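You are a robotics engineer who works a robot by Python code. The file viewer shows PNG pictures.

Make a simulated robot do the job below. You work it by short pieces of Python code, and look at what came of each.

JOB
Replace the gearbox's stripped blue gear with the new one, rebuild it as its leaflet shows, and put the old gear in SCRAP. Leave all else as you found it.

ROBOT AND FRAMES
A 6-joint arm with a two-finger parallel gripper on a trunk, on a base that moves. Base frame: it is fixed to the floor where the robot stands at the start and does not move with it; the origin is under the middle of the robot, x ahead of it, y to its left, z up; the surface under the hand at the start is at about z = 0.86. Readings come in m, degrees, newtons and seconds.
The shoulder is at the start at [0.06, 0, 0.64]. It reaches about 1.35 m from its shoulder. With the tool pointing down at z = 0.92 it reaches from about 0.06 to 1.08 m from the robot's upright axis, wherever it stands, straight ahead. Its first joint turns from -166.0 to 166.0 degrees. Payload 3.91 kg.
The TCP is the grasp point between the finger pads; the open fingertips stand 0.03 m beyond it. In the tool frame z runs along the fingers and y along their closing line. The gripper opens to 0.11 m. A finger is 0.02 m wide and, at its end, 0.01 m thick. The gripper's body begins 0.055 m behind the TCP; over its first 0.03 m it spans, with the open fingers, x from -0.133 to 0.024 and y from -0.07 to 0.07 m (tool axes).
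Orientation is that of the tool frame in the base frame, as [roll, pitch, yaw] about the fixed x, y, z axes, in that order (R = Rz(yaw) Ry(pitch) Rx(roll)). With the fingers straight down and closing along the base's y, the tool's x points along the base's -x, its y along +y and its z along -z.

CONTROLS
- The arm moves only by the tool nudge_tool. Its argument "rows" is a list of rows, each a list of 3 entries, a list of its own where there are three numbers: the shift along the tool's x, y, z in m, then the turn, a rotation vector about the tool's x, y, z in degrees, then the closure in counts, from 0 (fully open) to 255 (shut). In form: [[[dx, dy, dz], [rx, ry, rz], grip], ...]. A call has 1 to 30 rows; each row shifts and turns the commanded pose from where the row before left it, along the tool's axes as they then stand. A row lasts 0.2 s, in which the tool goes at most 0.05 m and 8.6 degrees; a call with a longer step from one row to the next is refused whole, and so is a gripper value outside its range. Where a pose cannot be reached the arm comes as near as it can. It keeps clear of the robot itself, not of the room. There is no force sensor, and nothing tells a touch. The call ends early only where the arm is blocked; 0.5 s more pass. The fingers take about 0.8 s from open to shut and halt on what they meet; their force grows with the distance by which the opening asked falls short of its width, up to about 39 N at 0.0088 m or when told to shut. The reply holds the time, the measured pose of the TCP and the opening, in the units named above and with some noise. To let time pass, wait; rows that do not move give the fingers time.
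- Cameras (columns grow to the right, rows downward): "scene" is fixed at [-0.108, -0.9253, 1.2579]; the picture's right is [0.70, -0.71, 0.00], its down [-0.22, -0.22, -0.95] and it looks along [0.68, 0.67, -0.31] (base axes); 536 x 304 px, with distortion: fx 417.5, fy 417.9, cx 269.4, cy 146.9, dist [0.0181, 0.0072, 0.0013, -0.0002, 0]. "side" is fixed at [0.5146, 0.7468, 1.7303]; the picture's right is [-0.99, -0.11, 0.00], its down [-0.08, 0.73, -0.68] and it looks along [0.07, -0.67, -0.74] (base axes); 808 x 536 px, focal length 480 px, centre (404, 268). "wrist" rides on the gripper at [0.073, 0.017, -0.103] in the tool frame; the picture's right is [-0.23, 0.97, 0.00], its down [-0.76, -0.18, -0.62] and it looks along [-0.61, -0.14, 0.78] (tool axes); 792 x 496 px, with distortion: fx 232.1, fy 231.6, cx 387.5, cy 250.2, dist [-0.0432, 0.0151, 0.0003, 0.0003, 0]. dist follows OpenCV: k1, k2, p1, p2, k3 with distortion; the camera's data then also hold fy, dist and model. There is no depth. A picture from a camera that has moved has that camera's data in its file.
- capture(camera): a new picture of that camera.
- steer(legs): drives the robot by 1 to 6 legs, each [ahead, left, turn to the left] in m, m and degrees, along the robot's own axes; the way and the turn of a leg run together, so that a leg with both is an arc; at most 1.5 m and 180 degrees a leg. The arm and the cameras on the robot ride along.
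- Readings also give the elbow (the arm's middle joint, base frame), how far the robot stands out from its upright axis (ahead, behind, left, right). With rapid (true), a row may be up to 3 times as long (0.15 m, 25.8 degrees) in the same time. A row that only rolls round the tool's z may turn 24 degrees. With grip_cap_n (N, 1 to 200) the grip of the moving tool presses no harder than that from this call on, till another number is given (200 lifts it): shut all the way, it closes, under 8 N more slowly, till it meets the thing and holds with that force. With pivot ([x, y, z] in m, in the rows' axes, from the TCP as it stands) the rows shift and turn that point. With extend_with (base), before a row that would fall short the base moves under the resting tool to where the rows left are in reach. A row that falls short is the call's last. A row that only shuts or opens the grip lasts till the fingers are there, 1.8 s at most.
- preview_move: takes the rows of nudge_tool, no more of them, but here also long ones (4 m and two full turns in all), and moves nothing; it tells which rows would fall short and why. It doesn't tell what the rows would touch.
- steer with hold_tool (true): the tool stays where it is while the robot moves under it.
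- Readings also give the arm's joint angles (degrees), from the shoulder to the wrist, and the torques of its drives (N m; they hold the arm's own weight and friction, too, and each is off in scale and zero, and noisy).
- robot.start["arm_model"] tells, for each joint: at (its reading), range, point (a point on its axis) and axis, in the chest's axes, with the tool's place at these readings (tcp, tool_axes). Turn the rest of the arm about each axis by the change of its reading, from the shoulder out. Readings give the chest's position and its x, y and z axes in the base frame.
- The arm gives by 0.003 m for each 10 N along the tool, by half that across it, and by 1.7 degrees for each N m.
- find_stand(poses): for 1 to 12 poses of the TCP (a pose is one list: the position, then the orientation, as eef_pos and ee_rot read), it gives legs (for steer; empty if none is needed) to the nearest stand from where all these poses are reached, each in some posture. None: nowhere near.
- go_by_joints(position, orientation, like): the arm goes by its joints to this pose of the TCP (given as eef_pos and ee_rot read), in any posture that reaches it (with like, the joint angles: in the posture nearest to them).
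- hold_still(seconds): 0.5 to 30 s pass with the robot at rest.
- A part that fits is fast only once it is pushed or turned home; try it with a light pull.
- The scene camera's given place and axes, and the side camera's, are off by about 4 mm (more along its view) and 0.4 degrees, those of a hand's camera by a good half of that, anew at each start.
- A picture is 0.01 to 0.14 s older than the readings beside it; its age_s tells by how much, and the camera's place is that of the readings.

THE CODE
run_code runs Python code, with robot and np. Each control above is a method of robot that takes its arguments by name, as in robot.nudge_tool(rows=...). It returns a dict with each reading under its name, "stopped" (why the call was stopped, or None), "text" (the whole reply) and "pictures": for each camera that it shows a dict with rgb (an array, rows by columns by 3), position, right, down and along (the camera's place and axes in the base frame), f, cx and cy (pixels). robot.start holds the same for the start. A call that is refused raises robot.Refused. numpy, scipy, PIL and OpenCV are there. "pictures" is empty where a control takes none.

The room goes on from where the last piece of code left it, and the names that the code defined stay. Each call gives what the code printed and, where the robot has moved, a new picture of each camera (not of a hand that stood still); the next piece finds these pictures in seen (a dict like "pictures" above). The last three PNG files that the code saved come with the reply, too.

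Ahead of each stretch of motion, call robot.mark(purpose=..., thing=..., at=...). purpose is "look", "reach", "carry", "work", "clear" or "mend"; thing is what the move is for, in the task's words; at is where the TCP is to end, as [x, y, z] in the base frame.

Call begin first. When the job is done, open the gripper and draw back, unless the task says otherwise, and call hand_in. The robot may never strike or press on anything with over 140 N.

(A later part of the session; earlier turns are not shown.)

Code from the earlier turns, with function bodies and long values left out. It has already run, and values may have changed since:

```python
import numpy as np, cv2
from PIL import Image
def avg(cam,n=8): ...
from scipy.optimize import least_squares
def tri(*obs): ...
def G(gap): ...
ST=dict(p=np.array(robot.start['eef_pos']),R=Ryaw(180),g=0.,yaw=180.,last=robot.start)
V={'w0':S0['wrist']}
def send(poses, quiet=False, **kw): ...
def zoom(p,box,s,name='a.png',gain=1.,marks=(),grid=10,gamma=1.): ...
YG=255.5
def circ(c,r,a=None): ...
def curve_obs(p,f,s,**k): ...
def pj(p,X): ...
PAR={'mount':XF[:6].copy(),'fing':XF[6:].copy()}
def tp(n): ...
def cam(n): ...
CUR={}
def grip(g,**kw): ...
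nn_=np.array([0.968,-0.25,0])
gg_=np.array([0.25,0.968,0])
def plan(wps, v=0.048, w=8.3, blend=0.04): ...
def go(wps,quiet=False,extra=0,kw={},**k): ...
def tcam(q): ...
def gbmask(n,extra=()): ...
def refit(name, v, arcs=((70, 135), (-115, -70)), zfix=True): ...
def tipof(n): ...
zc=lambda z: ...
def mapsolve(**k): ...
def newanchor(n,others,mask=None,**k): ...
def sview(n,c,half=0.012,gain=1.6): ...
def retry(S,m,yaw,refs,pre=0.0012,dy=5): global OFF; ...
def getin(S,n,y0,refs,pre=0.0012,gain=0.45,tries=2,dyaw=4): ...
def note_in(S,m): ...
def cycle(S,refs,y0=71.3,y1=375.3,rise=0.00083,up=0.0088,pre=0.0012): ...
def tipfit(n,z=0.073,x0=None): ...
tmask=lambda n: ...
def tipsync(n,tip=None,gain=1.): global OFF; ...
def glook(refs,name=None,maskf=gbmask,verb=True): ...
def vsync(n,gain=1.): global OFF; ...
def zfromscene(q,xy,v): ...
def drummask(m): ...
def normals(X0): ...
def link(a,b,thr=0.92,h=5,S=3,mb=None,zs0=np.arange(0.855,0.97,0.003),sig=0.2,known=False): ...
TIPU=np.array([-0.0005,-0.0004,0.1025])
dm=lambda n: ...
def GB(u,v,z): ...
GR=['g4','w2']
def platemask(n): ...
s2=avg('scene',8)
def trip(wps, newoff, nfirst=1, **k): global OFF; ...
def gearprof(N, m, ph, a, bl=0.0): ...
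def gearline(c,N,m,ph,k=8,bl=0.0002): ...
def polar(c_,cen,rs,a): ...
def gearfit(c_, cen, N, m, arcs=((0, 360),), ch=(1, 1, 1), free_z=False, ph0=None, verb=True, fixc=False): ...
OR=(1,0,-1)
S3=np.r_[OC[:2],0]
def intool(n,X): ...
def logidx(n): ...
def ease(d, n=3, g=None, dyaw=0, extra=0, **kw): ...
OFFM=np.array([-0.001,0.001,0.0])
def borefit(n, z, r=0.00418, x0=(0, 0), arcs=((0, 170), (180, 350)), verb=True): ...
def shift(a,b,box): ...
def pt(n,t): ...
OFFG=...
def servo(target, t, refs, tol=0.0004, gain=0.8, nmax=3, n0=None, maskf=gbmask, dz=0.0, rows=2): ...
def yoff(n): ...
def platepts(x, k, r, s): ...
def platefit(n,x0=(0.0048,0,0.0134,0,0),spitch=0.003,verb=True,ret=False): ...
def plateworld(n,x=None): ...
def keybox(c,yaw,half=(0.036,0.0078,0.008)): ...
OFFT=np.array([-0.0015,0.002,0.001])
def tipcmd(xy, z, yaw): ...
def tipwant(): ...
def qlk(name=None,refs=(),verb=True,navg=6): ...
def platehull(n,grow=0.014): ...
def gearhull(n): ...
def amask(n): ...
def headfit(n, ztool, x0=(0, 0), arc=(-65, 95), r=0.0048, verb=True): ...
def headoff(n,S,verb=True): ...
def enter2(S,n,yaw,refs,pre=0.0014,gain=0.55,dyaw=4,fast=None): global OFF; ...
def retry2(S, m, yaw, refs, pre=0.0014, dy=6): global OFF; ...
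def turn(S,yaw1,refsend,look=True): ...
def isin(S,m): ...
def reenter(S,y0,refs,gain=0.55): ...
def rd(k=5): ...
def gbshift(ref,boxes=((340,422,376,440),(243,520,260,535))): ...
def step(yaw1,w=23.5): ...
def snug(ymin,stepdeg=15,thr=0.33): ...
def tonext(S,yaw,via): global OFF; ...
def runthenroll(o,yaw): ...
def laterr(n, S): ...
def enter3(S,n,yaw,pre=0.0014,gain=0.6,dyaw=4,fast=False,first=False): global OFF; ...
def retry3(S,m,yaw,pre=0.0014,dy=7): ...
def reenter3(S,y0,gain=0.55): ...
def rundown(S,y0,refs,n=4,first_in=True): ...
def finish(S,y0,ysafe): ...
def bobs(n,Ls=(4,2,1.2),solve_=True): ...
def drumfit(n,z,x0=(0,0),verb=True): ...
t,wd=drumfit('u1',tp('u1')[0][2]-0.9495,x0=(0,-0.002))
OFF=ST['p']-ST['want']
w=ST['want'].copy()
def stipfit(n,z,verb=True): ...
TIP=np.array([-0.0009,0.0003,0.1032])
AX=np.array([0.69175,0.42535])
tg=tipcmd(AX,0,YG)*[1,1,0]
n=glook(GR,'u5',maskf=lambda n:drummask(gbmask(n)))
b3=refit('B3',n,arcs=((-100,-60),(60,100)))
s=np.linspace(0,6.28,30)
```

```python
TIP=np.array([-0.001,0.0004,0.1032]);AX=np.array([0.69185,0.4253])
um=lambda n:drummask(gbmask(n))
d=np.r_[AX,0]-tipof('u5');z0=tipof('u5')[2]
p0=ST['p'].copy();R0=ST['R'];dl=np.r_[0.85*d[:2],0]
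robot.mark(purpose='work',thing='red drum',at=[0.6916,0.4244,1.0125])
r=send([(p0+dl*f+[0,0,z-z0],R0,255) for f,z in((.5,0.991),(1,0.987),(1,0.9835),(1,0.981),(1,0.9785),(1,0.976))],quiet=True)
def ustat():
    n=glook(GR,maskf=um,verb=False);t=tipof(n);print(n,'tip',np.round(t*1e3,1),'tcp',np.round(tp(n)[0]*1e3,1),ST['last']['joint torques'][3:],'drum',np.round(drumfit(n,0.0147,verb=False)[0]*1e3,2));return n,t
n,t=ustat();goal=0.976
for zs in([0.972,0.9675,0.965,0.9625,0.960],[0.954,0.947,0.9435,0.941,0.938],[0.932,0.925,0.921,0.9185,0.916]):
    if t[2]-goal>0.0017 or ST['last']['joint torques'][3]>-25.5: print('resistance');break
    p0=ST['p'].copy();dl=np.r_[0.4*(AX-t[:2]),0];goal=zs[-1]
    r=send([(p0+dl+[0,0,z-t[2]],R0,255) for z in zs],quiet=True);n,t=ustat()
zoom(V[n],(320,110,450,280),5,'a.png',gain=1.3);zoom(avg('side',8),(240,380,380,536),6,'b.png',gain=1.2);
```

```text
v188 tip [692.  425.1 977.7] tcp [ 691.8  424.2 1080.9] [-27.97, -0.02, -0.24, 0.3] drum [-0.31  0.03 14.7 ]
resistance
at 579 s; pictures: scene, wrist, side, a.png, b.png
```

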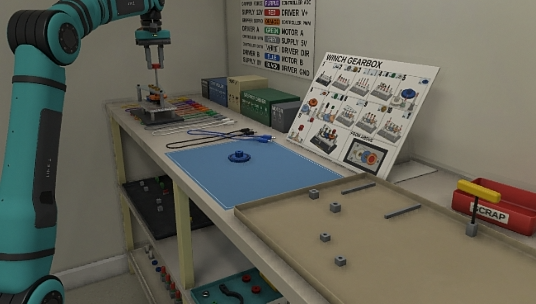

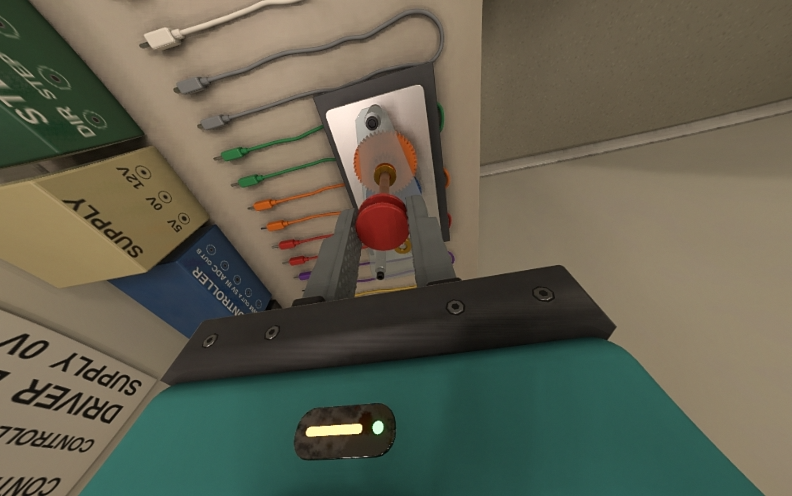

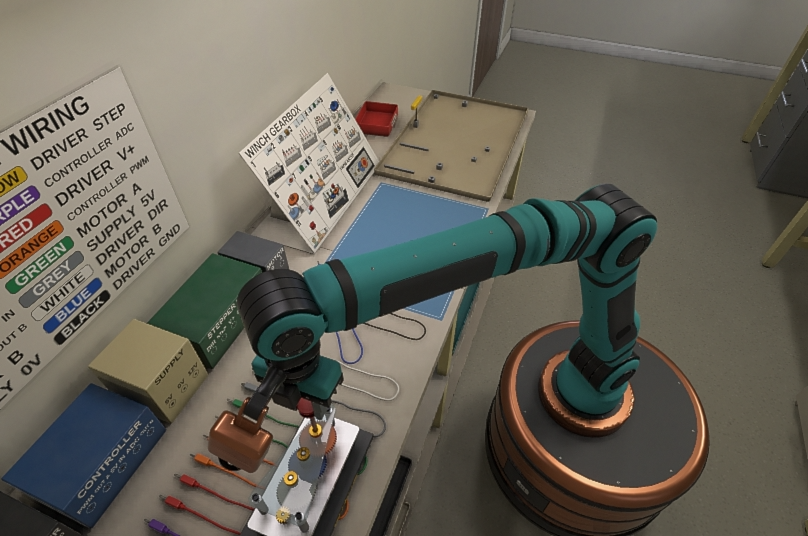

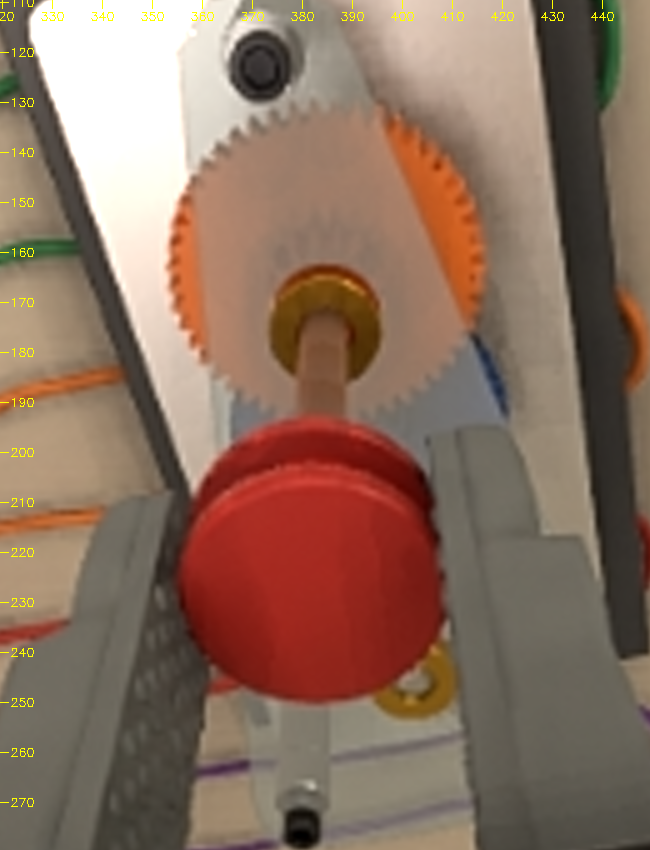

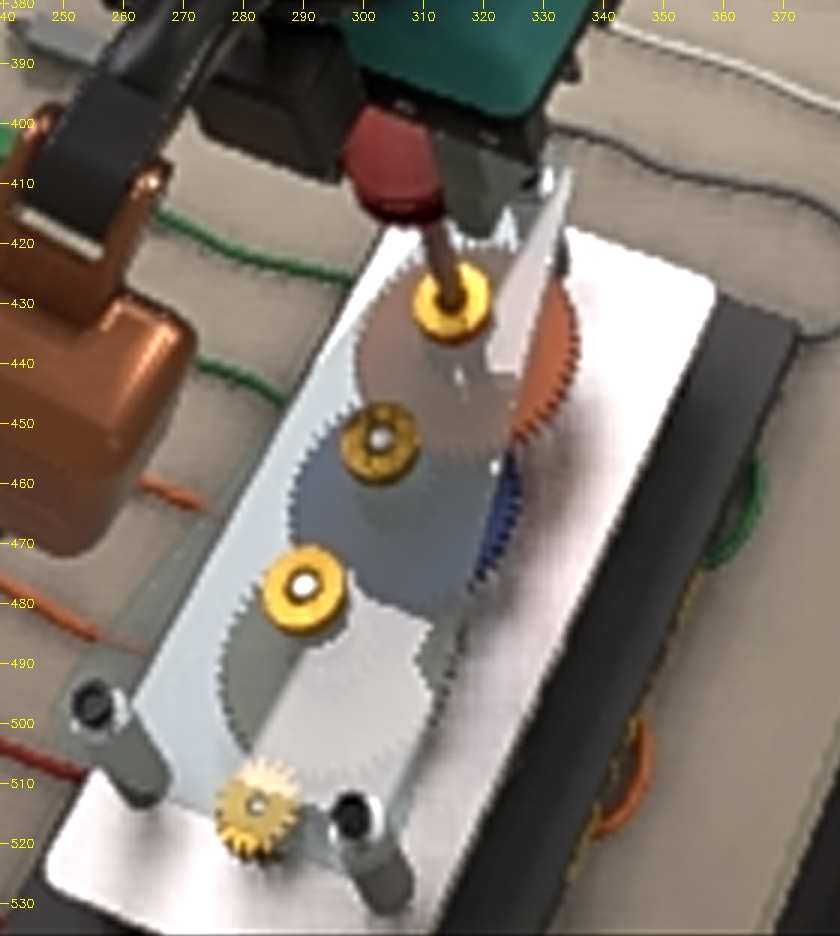

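```python
goal=t[2]
for zs in([0.973,0.968,0.965,0.9625,0.960],[0.954,0.947,0.9435,0.941,0.938],[0.932,0.925,0.921,0.9185,0.916]):
    if t[2]-goal>0.003 or ST['last']['joint torques'][3]>-25.5: print('resistance');break
    p0=ST['p'].copy();dl=np.r_[0.4*(AX-t[:2]),0];goal=zs[-1]
    r=send([(p0+dl+[0,0,z-t[2]],R0,255) for z in zs],quiet=True);n,t=ustat()
zoom(V[n],(320,110,450,280),5,'a.png',gain=1.3);zoom(avg('side',8),(240,380,380,536),6,'b.png',gain=1.2);
```

```text
v189 tip [692.1 425.4 960.1] tcp [ 691.9  424.1 1063.3] [-27.24, -0.47, 0.32, 0.36] drum [-0.24 -0.09 14.7 ]
v190 tip [691.5 425.4 937.5] tcp [ 691.7  424.5 1040.7] [-27.53, -0.2, 0.59, 0.33] drum [-0.41  0.19 14.7 ]
v191 tip [691.5 425.5 915.9] tcp [ 691.9  425.  1019.1] [-28.53, 0.01, -0.42, 0.37] drum [-0.23 -0.05 14.7 ]
at 583 s; pictures: scene, wrist, side, a.png, b.png
```

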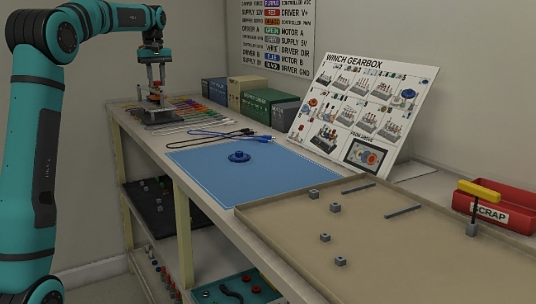

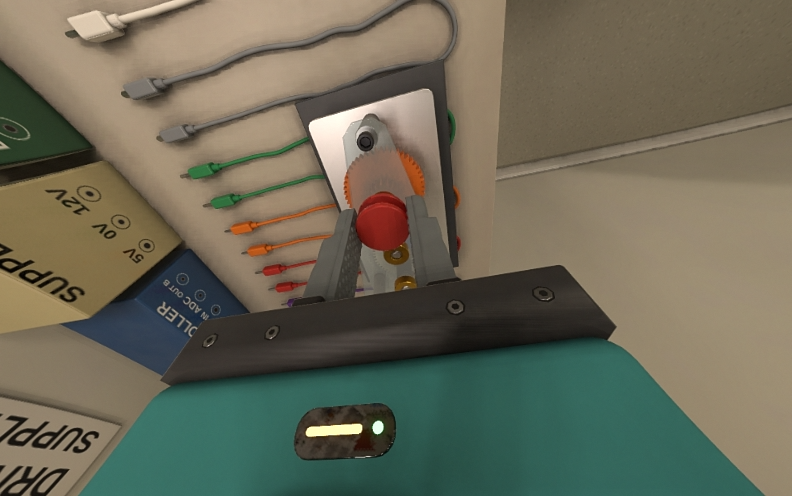

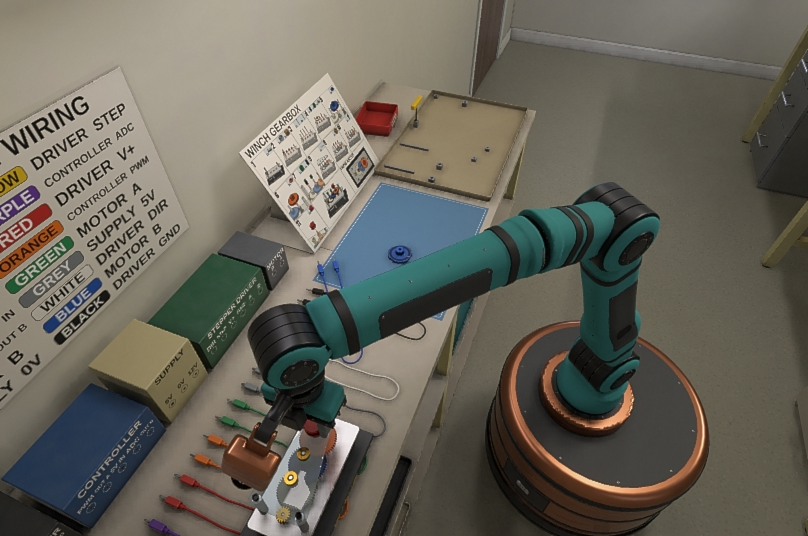

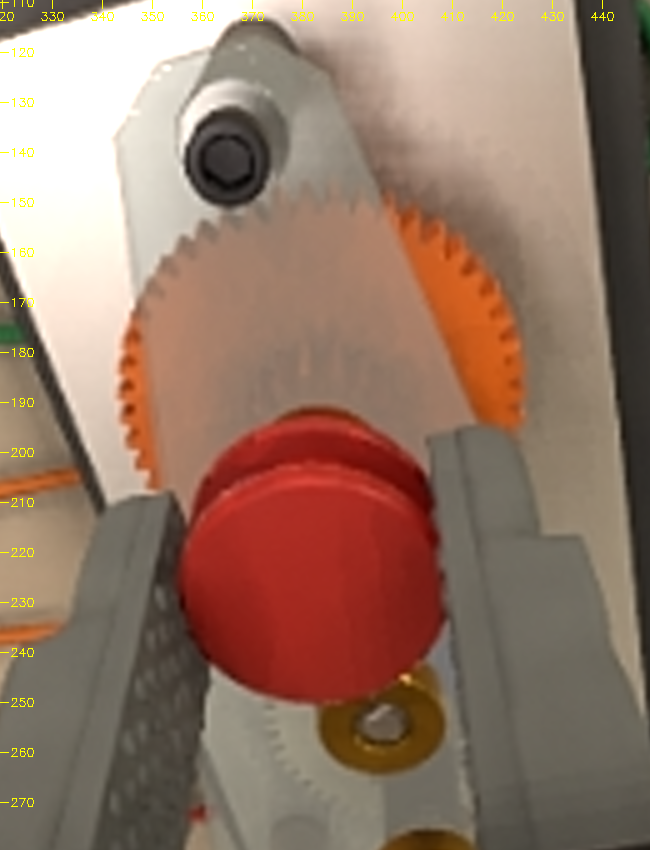

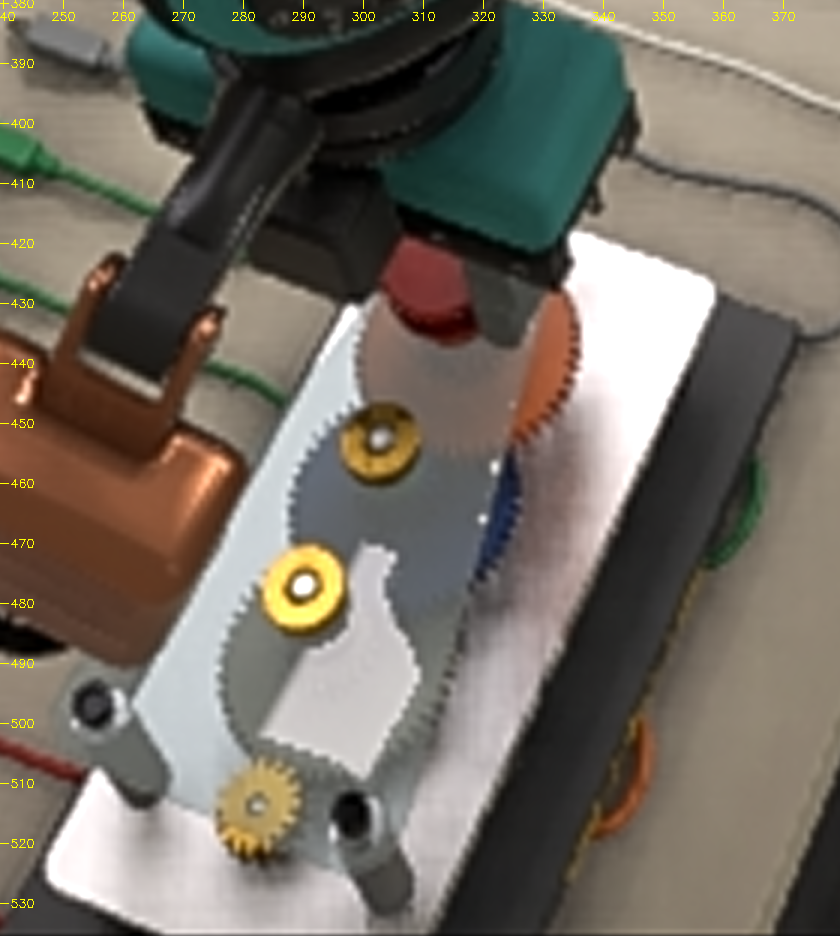

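```python
p0=ST['p'].copy();z=tp(n)[0][2]
r=send([(p0+[0,0,zz-z],R0,255) for zz in(1.0165,1.014,1.012,1.010,1.0085,1.0085)],quiet=True);n,t=ustat()
drumfit(n,0.0147);drumfit('g2',0.014)
Image.fromarray(np.hstack([zoom(V[v],(320,110,450,290),5,None,gain=1.3) for v in('g2',n)])).save('a.png')
```

```text
v192 tip [691.7 425.4 909.3] tcp [ 691.8  424.4 1012.5] [-22.29, -0.25, 0.79, 0.34] drum [-0.19 -0.02 14.7 ]
v192 drum in tool [-0.19 -0.02 14.7 ] world [691.88 424.59 997.79]
g2 drum in tool [ 0.15 -0.01 14.  ] world [691.26 424.94 998.29]
at 584 s; pictures: scene, wrist, side, a.png
```

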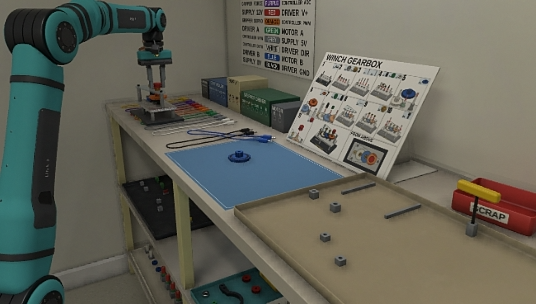

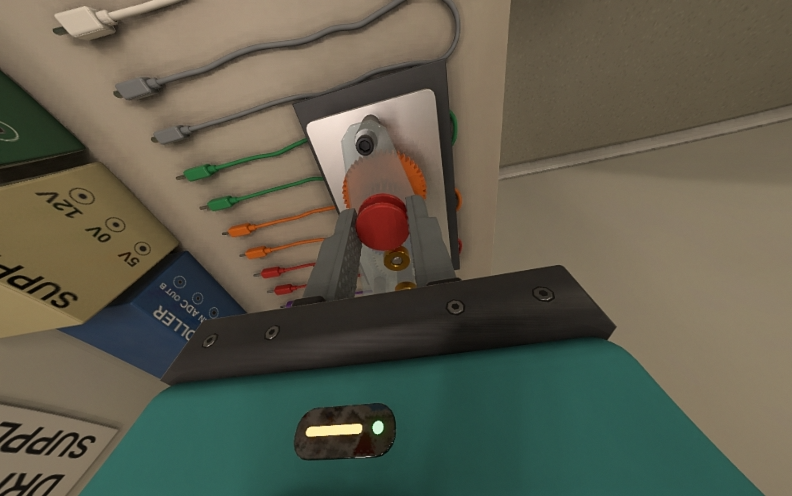

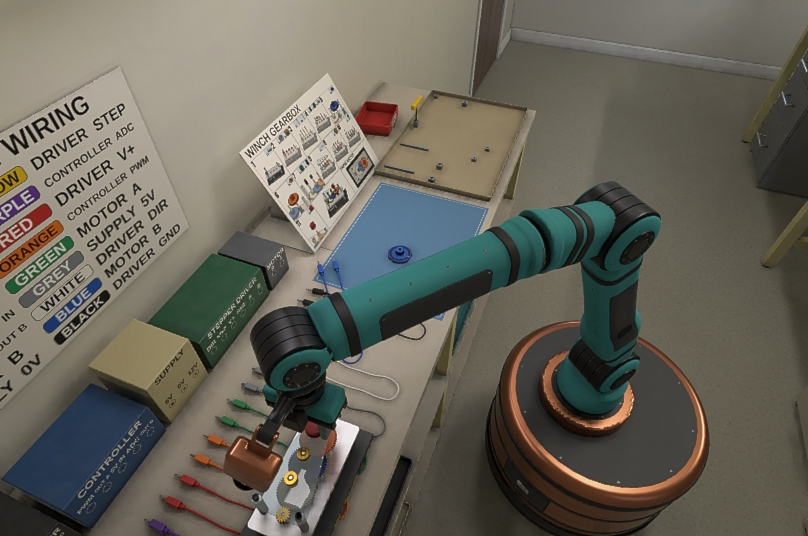

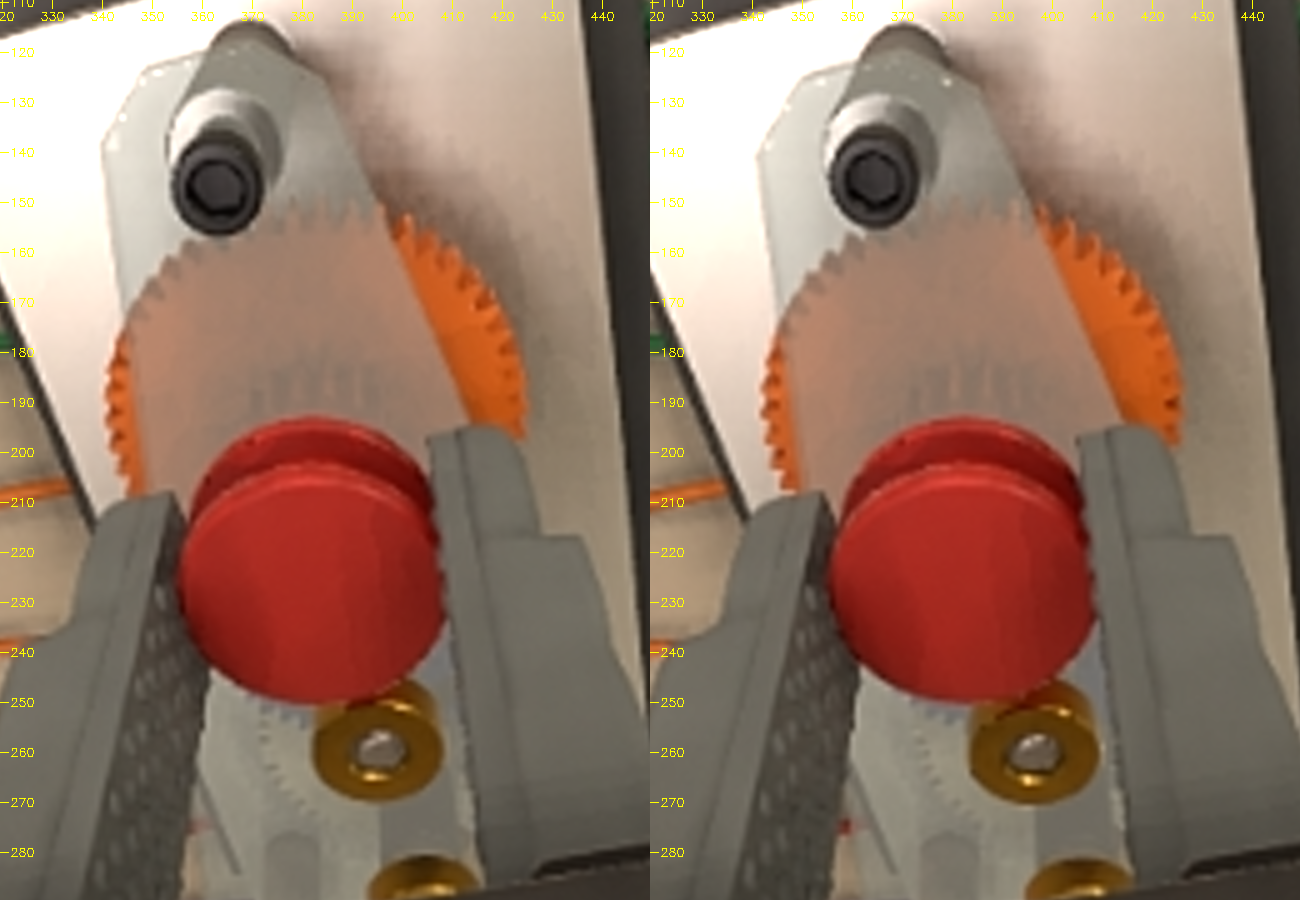

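```python
robot.mark(purpose='clear',thing='red drum',at=[0.6918,0.4244,1.06])
p0=ST['p'].copy()
r=send([(p0+[0,0,0.003],R0,255),(p0+[0,0,0.0036],R0,G(0.043)),(p0+[0,0,0.0036],R0,G(0.056)),(p0+[0,0,0.0036],R0,G(0.056))],quiet=True)
n=glook(GR,'u6',maskf=um);V[n].update({k:v for k,v in avg('wrist',12).items() if k in('rgb','f32')})
drumfit(n,tp(n)[0][2]-0.9981);drumfit('v77',tp('v77')[0][2]-0.9981)
Image.fromarray(np.hstack([zoom(V[v],(320,110,450,290),5,None,gain=1.3) for v in('v77',n)])).save('a.png')
Image.fromarray(np.hstack([zoom(V['t20'],(130,120,350,320),4,None,gain=1.5,grid=20),zoom(V['t3'],(130,110,350,310),4,None,gain=1.5,grid=20)])).save('b.png')
zoom(V['n1'],(0,140,280,350),4,'c.png',gain=1.5,grid=20);
```

```text
u6 [72, 97] tcp [ 691.8  424.2 1012.2] miss [ -0.   -0.2 -86.8] corr [-1.1 -0.1 -0.2] rot [-0.12  0.12 -0.22] yaw 255.5 tq [-27.93, -0.02, -0.19, 0.21] gap 0.0567
u6 drum in tool [-0.72  0.32 14.07] world [691.65 424.97 998.1 ]
v77 drum in tool [-0.24 -0.18 13.98] world [691.49 425.32 998.1 ]
at 585 s; pictures: scene, wrist, side, a.png, b.png, c.png
```

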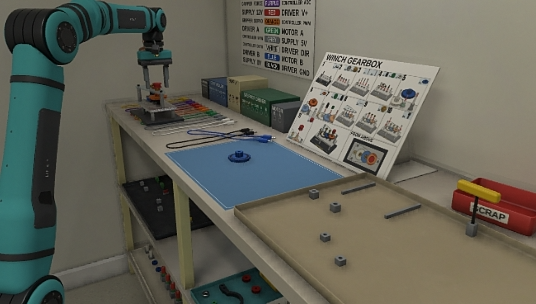

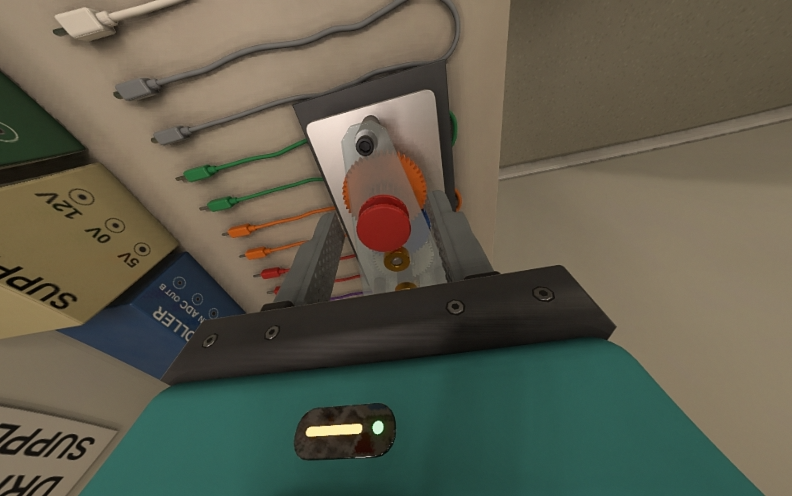

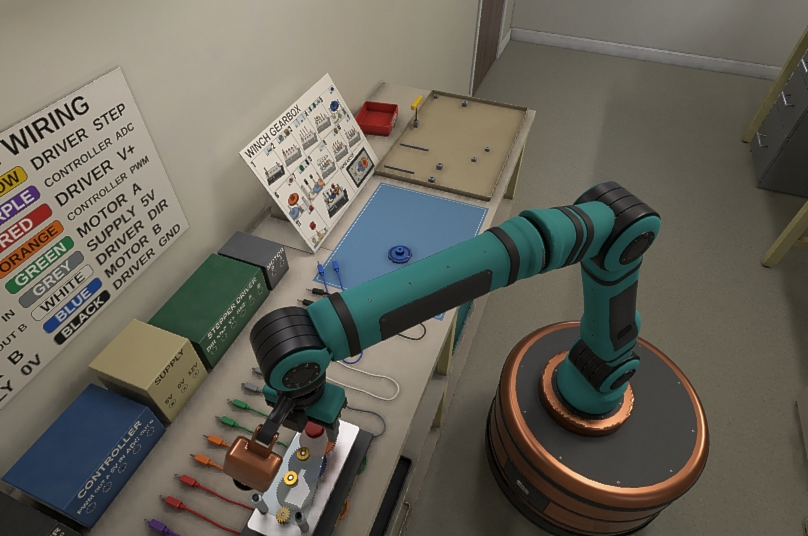

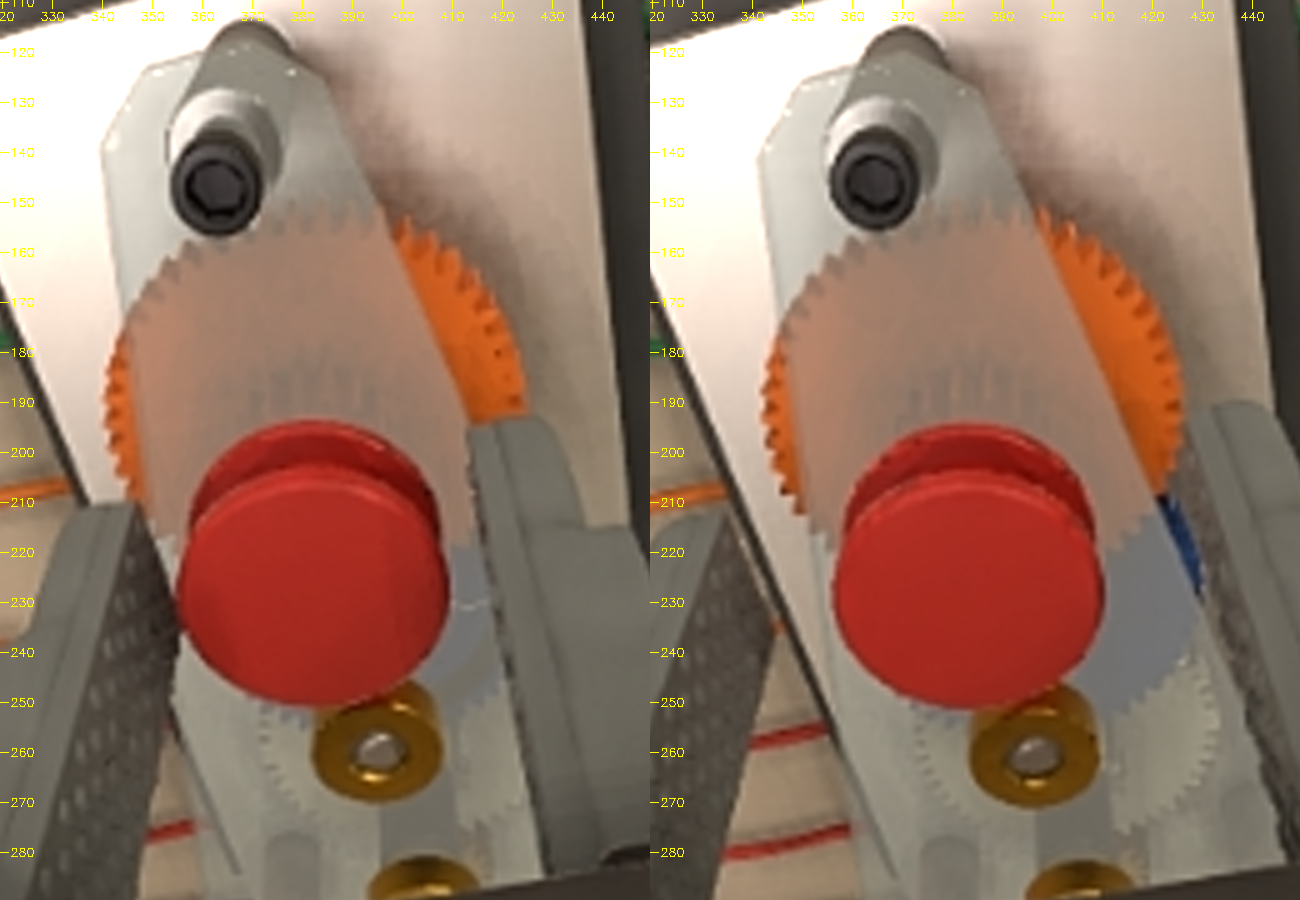

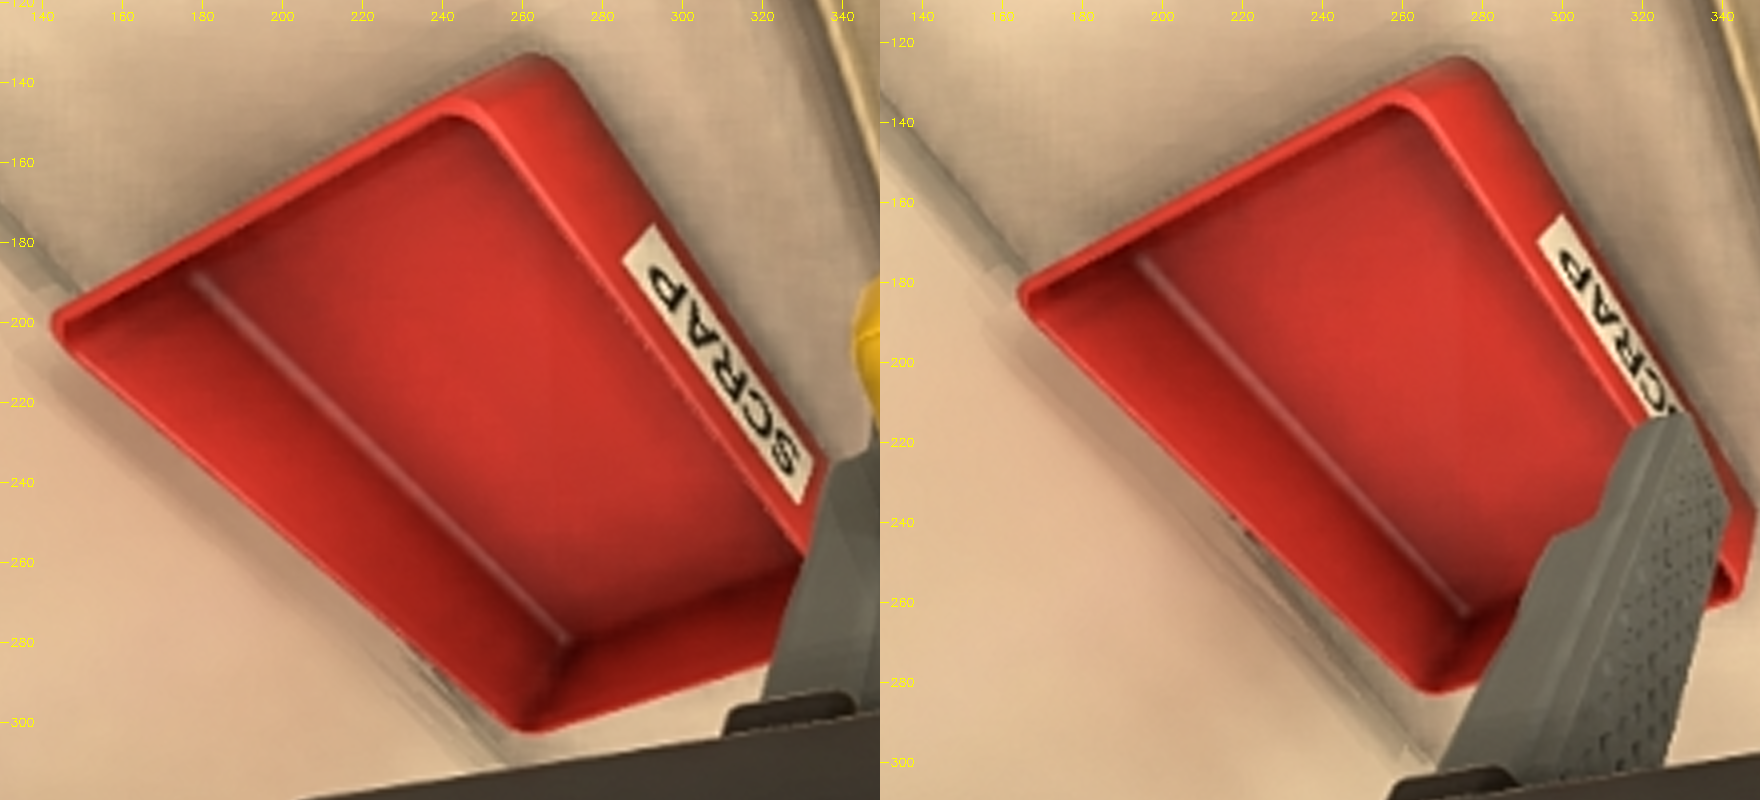

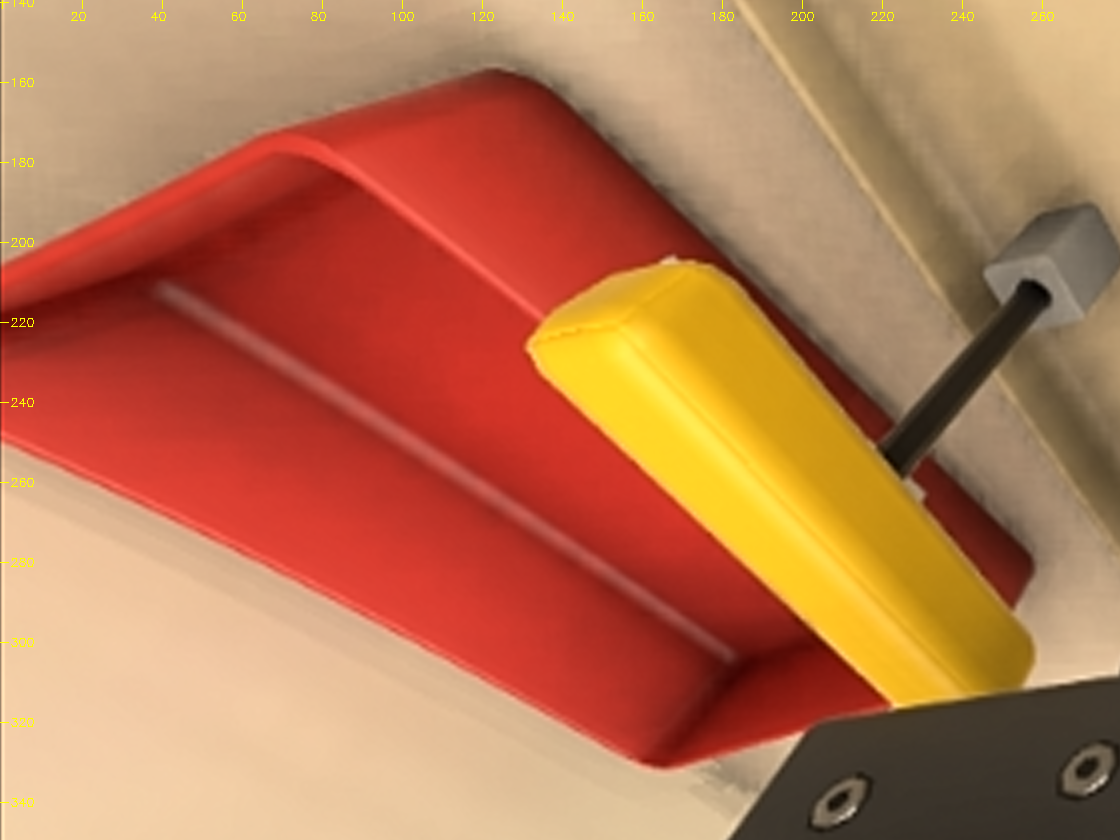

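```python
import inspect
print(ST, OFF, OFFM, OFFT, OFFG)
pts={'A(-g,-n)':[('t20',(244,146)),('t3',(259,133)),('n1',(72,174))],
'B(-g,+n)':[('t20',(143,200)),('t3',(165,183))],
'C(+g,+n)':[('t20',(261,302)),('t3',(268,282)),('n1',(164,331))],
'fl1':[('t20',(178,187)),('t3',(194,174)),('n1',(39,212))],
'fl2':[('t20',(272,280)),('t3',(277,263)),('n1',(183,305))],
'base':[('t20',(266,133)),('t3',(277,124)),('n1',(125,157))]}
for k,v in pts.items():
    try:
        r=tri(*[(cam(a),b) for a,b in v])
        print(k,r)
    except Exception as e:
        print(k,'err',e)
```

```text
{'p': array([0.6935, 0.4273, 1.013 ]), 'R': array([[-0.2504, -0.9681, -0.0035],
       [-0.9681,  0.2504,  0.    ],
       [ 0.0009,  0.0034, -1.    ]]), 'g': 125.0, 'yaw': np.float64(255.5), 'last': {'stopped': None, 'text': "t: 585.2\neef_pos: [0.6932, 0.4236, 1.0128]\nee_rot: [179.8, -0.1, -104.7]\nfinger_gap: 0.0567\njoint angles: [-33.9, 16.0, 0.0, 76.3, 0.1, 87.6, -41.5]\njoint torques: [0.97, -37.49, -0.51, -27.93, -0.02, -0.19, 0.21]\nelbow: [0.2333, 0.1137, 1.1954]\njoints allow a turn about the tool's z of: [210.0, -130.0]\nrobot x, y, heading: [-0.0043, -0.0038, 0.1]\nstands out: [0.784, 0.305, 0.556, 0.305]\nchest position: [0.0626, 0.0019, 0.6394]\nchest axes: [[1.0, 0.0, -0.0038], [0.0, 1.0, -0.0019], [0.0038, 0.0019, 1.0]]", 't': 585.2, 'eef_pos': [0.6932, 0.4236, 1.0128], 'ee_rot': [179.8, -0.1, -104.7], 'finger_gap': 0.0567, 'joint angles': [-33.9, 16.0, 0.0, 76.3, 0.1, 87.6, -41.5], 'joint torques': [0.97, -37.49, -0.51, -27.93, -0.02, -0.19, 0.21], 'elbow': [0.2333, 0.1137, 1.1954], "joints allow a turn about the tool's z of": [210.0, -130.0], 'robot x, y, heading': [-0.0043, -0.0038, 0.1], 'stands out': [0.784, 0.305, 0.556, 0.305], 'chest position': [0.0626, 0.0019, 0.6394], 'chest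 axes': [[1.0, 0.0, -0.0038], [0.0, 1.0, -0.0019], [0.0038, 0.0019, 1.0]], 'pictures': {}}, 'want': array([0.6918, 0.4244, 1.099 ]), 'tilt': np.float64(0.0)} [ 0.0008  0.0013 -0.0003] [-0.001  0.001  0.   ] [-0.0015  0.002   0.001 ] [ 0.0008  0.0013 -0.0003]
A(-g,-n) (array([ 0.7043, -0.7887,  0.8961]), [0.0007, 0.0, 0.0007])
B(-g,+n) (array([ 0.8177, -0.8001,  0.8936]), [0.0002, 0.0002])
C(+g,+n) (array([ 0.8261, -0.6572,  0.8977]), [0.0006, 0.0005, 0.0002])
fl1 (array([ 0.8114, -0.7949,  0.8643]), [0.001, 0.0006, 0.0003])
fl2 (array([ 0.8228, -0.6601,  0.8657]), [0.0001, 0.0002, 0.0001])
base (array([ 0.7012, -0.7886,  0.8629]), [0.0001, 0.0004, 0.0005])
at 585 s; pictures: none, as the robot has not moved
```

```python
A=np.array([0.7043,-0.7887,0.896]);B=np.array([0.8177,-0.8001,0.896]);C=np.array([0.8261,-0.6572,0.896]);D=A+C-B
BC=(A+C)/2;print(BC,BC@gg_ if len(gg_)==3 else None,BC@nn_)
loop=np.vstack([np.linspace(a,b,15) for a,b in [(A,B),(B,C),(C,D),(D,A)]])
zoom(V['t3'],(0,0,792,496),1,'a.png',marks=[(pj(cam('t3'),loop),(0,255,0))],grid=50)
s=avg('side',4);zoom(s,(0,0,808,536),1,'b.png',marks=[(pj(s,loop),(0,255,0))],grid=50)
s2=avg('scene',4);zoom(s2,(0,0,536,304),2,'c.png',grid=50)
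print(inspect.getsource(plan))
print([k for k in PAR if not k.startswith('v:')])
print(list(V.keys()))
```

```text
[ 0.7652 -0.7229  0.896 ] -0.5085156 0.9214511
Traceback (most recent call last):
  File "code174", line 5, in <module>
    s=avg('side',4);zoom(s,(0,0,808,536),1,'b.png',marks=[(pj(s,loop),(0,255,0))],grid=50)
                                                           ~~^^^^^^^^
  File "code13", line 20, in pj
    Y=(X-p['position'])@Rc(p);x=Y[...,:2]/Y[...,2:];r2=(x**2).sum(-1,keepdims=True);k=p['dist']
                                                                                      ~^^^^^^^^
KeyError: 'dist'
at 585 s; pictures: a.png
```

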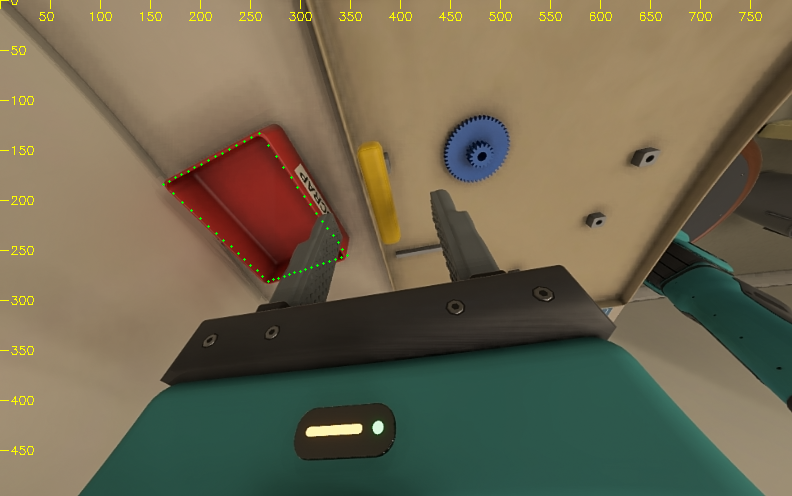

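```python
s=avg('side',4);s['dist']=[0,0,0,0,0];s.setdefault('fy',s['f'])
zoom(s,(0,0,808,536),1,'b.png',grid=50)
s2=avg('scene',4);zoom(s2,(0,0,536,304),2,'c.png',grid=50)
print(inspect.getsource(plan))
print({k:np.round(PAR[k],4) for k in PAR if not k.startswith('v:')})
print(list(V.keys()))
```

```text
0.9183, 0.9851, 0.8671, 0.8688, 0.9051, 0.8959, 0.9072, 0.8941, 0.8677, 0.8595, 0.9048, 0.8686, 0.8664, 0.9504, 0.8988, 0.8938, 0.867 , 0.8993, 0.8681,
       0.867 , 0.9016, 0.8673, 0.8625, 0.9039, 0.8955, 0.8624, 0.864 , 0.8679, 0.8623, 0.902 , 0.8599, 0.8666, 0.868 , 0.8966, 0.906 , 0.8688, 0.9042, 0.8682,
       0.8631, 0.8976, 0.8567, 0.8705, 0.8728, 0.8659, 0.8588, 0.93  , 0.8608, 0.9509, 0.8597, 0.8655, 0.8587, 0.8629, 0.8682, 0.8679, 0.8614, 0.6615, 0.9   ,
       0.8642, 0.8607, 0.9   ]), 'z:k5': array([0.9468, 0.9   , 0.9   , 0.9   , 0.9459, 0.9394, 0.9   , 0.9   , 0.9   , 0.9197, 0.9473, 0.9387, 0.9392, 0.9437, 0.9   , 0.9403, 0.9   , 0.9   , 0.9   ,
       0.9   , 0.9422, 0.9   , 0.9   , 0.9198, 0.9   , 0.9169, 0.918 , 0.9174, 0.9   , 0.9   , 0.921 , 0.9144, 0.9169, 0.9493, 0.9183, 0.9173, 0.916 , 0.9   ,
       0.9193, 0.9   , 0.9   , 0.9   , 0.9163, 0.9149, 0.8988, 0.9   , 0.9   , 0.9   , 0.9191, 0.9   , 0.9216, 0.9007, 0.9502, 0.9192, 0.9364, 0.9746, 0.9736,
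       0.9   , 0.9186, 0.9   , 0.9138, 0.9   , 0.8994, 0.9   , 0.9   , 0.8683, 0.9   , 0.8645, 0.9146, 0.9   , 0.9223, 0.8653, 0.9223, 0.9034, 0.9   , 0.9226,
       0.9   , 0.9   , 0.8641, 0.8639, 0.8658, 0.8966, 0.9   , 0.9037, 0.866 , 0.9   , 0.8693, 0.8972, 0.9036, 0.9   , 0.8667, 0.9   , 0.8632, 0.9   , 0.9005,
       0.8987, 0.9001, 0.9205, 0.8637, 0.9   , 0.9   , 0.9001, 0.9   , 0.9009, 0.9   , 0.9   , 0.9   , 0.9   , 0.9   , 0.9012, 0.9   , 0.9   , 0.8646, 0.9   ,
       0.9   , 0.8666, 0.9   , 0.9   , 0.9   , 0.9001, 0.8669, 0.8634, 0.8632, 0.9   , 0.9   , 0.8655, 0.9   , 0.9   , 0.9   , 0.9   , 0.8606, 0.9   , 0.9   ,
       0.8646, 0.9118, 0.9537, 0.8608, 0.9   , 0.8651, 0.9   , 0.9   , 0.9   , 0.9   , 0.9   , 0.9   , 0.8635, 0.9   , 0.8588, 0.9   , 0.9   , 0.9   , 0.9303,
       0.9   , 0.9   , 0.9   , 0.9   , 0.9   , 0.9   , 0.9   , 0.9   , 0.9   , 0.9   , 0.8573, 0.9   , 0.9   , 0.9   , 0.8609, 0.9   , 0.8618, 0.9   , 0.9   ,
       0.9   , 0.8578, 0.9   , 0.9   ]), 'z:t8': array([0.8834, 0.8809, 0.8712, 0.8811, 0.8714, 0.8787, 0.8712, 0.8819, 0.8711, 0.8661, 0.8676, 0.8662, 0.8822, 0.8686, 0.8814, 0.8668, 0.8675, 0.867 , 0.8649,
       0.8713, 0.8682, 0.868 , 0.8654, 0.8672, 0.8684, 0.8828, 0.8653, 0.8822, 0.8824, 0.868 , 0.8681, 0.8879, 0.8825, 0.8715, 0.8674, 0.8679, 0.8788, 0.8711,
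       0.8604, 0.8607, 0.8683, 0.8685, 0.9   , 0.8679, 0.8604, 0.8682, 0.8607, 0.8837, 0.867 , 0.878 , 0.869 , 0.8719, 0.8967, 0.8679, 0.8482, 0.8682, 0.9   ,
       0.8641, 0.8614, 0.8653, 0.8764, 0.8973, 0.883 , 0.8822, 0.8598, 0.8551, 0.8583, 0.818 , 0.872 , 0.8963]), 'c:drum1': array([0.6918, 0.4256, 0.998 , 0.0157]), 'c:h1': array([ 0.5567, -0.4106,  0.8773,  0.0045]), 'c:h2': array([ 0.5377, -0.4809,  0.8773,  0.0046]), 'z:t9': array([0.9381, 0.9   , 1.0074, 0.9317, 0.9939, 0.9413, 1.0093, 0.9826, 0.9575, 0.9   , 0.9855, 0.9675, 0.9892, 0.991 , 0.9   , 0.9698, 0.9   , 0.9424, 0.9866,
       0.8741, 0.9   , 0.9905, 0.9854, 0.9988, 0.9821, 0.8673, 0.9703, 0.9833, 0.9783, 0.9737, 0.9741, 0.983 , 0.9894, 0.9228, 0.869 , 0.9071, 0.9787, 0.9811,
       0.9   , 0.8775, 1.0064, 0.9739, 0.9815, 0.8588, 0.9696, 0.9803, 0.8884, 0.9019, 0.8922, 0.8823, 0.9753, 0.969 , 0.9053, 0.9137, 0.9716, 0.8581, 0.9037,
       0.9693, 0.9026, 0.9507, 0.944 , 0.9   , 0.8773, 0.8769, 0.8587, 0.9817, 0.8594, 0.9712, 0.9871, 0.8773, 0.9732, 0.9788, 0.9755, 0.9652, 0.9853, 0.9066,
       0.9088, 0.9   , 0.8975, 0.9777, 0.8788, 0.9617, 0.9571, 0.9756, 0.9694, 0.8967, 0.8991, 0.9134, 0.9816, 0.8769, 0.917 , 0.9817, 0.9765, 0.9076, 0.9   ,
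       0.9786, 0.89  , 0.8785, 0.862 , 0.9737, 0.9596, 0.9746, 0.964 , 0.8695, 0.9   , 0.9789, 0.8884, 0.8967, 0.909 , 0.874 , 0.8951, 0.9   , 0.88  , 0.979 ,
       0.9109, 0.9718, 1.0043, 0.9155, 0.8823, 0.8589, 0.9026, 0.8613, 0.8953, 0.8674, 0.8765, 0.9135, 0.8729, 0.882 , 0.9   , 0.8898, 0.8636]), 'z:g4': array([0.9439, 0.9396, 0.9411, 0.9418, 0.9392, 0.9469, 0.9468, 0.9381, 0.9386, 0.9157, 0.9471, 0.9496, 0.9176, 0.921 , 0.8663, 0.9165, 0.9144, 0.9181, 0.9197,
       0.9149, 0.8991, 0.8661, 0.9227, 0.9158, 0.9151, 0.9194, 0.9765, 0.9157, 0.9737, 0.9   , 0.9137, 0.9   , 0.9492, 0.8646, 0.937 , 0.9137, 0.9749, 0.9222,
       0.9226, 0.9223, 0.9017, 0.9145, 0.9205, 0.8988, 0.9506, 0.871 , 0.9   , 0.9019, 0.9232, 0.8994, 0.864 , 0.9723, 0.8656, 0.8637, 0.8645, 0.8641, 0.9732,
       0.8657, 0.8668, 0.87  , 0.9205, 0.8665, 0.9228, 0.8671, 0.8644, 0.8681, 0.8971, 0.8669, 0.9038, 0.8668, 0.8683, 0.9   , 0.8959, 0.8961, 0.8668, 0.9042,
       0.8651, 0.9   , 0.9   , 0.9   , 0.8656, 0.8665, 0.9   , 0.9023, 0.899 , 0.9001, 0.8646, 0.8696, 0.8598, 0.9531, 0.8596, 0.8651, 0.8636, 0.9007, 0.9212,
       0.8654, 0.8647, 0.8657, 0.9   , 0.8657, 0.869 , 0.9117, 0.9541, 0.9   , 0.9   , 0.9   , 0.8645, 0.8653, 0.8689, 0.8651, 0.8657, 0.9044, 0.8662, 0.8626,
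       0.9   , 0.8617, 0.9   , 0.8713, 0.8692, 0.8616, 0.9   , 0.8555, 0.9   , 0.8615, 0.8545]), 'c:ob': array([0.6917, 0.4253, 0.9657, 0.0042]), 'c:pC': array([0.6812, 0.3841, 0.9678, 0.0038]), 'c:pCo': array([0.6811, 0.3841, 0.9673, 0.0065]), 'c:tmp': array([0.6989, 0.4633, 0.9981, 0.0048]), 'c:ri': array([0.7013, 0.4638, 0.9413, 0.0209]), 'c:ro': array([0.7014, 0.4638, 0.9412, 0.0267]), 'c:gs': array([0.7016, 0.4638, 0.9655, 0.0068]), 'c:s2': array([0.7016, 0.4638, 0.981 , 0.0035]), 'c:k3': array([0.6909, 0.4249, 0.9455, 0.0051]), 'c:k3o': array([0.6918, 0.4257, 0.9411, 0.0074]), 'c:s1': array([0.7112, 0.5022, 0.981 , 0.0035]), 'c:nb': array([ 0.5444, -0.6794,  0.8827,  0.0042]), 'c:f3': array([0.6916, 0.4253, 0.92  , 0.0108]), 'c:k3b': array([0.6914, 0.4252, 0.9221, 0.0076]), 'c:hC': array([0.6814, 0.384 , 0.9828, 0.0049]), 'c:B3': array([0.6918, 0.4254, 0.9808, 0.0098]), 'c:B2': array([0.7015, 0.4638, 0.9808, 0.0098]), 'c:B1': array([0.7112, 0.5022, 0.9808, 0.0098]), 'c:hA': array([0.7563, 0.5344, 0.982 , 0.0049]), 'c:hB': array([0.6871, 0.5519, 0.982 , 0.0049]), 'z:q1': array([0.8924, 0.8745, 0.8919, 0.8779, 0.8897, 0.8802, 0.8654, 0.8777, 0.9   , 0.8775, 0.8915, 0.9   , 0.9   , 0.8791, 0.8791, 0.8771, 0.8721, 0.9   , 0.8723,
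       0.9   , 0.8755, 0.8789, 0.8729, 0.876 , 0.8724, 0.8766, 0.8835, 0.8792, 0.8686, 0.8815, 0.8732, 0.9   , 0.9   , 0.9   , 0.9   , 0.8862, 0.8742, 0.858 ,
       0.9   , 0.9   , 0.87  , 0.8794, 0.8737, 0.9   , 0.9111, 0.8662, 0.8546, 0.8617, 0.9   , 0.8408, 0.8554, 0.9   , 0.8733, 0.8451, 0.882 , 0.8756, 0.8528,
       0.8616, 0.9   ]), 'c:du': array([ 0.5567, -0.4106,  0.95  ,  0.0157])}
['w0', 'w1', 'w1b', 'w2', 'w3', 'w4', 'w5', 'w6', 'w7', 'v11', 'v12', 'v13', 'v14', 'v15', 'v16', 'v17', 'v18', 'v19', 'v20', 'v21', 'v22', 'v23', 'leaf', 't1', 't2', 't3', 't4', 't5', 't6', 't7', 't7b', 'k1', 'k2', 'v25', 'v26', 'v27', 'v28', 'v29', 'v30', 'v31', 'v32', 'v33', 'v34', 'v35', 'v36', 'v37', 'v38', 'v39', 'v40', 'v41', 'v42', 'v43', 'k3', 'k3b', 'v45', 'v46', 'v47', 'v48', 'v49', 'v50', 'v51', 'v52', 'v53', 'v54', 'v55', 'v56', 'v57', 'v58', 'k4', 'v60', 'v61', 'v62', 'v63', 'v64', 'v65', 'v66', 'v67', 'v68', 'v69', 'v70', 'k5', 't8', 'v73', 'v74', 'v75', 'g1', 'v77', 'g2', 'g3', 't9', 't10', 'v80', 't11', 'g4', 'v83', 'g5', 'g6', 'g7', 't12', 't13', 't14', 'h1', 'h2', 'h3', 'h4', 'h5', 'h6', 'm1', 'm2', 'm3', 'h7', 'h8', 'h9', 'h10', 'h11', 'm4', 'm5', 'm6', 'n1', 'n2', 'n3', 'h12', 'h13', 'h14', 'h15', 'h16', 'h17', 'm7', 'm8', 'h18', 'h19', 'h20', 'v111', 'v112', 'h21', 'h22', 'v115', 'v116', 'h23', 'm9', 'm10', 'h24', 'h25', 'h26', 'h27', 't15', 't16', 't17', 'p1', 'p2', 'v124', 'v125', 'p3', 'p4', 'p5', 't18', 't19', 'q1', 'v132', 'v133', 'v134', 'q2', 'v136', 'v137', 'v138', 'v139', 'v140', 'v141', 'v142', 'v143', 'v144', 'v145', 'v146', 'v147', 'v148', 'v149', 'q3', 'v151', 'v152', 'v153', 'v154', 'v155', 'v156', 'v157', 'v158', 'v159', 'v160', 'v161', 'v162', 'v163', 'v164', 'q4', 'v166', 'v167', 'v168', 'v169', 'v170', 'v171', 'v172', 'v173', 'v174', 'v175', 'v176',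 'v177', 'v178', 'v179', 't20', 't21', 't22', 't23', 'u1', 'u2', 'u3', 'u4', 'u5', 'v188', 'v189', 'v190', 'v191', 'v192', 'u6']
at 585 s; pictures: b.png, c.png
```

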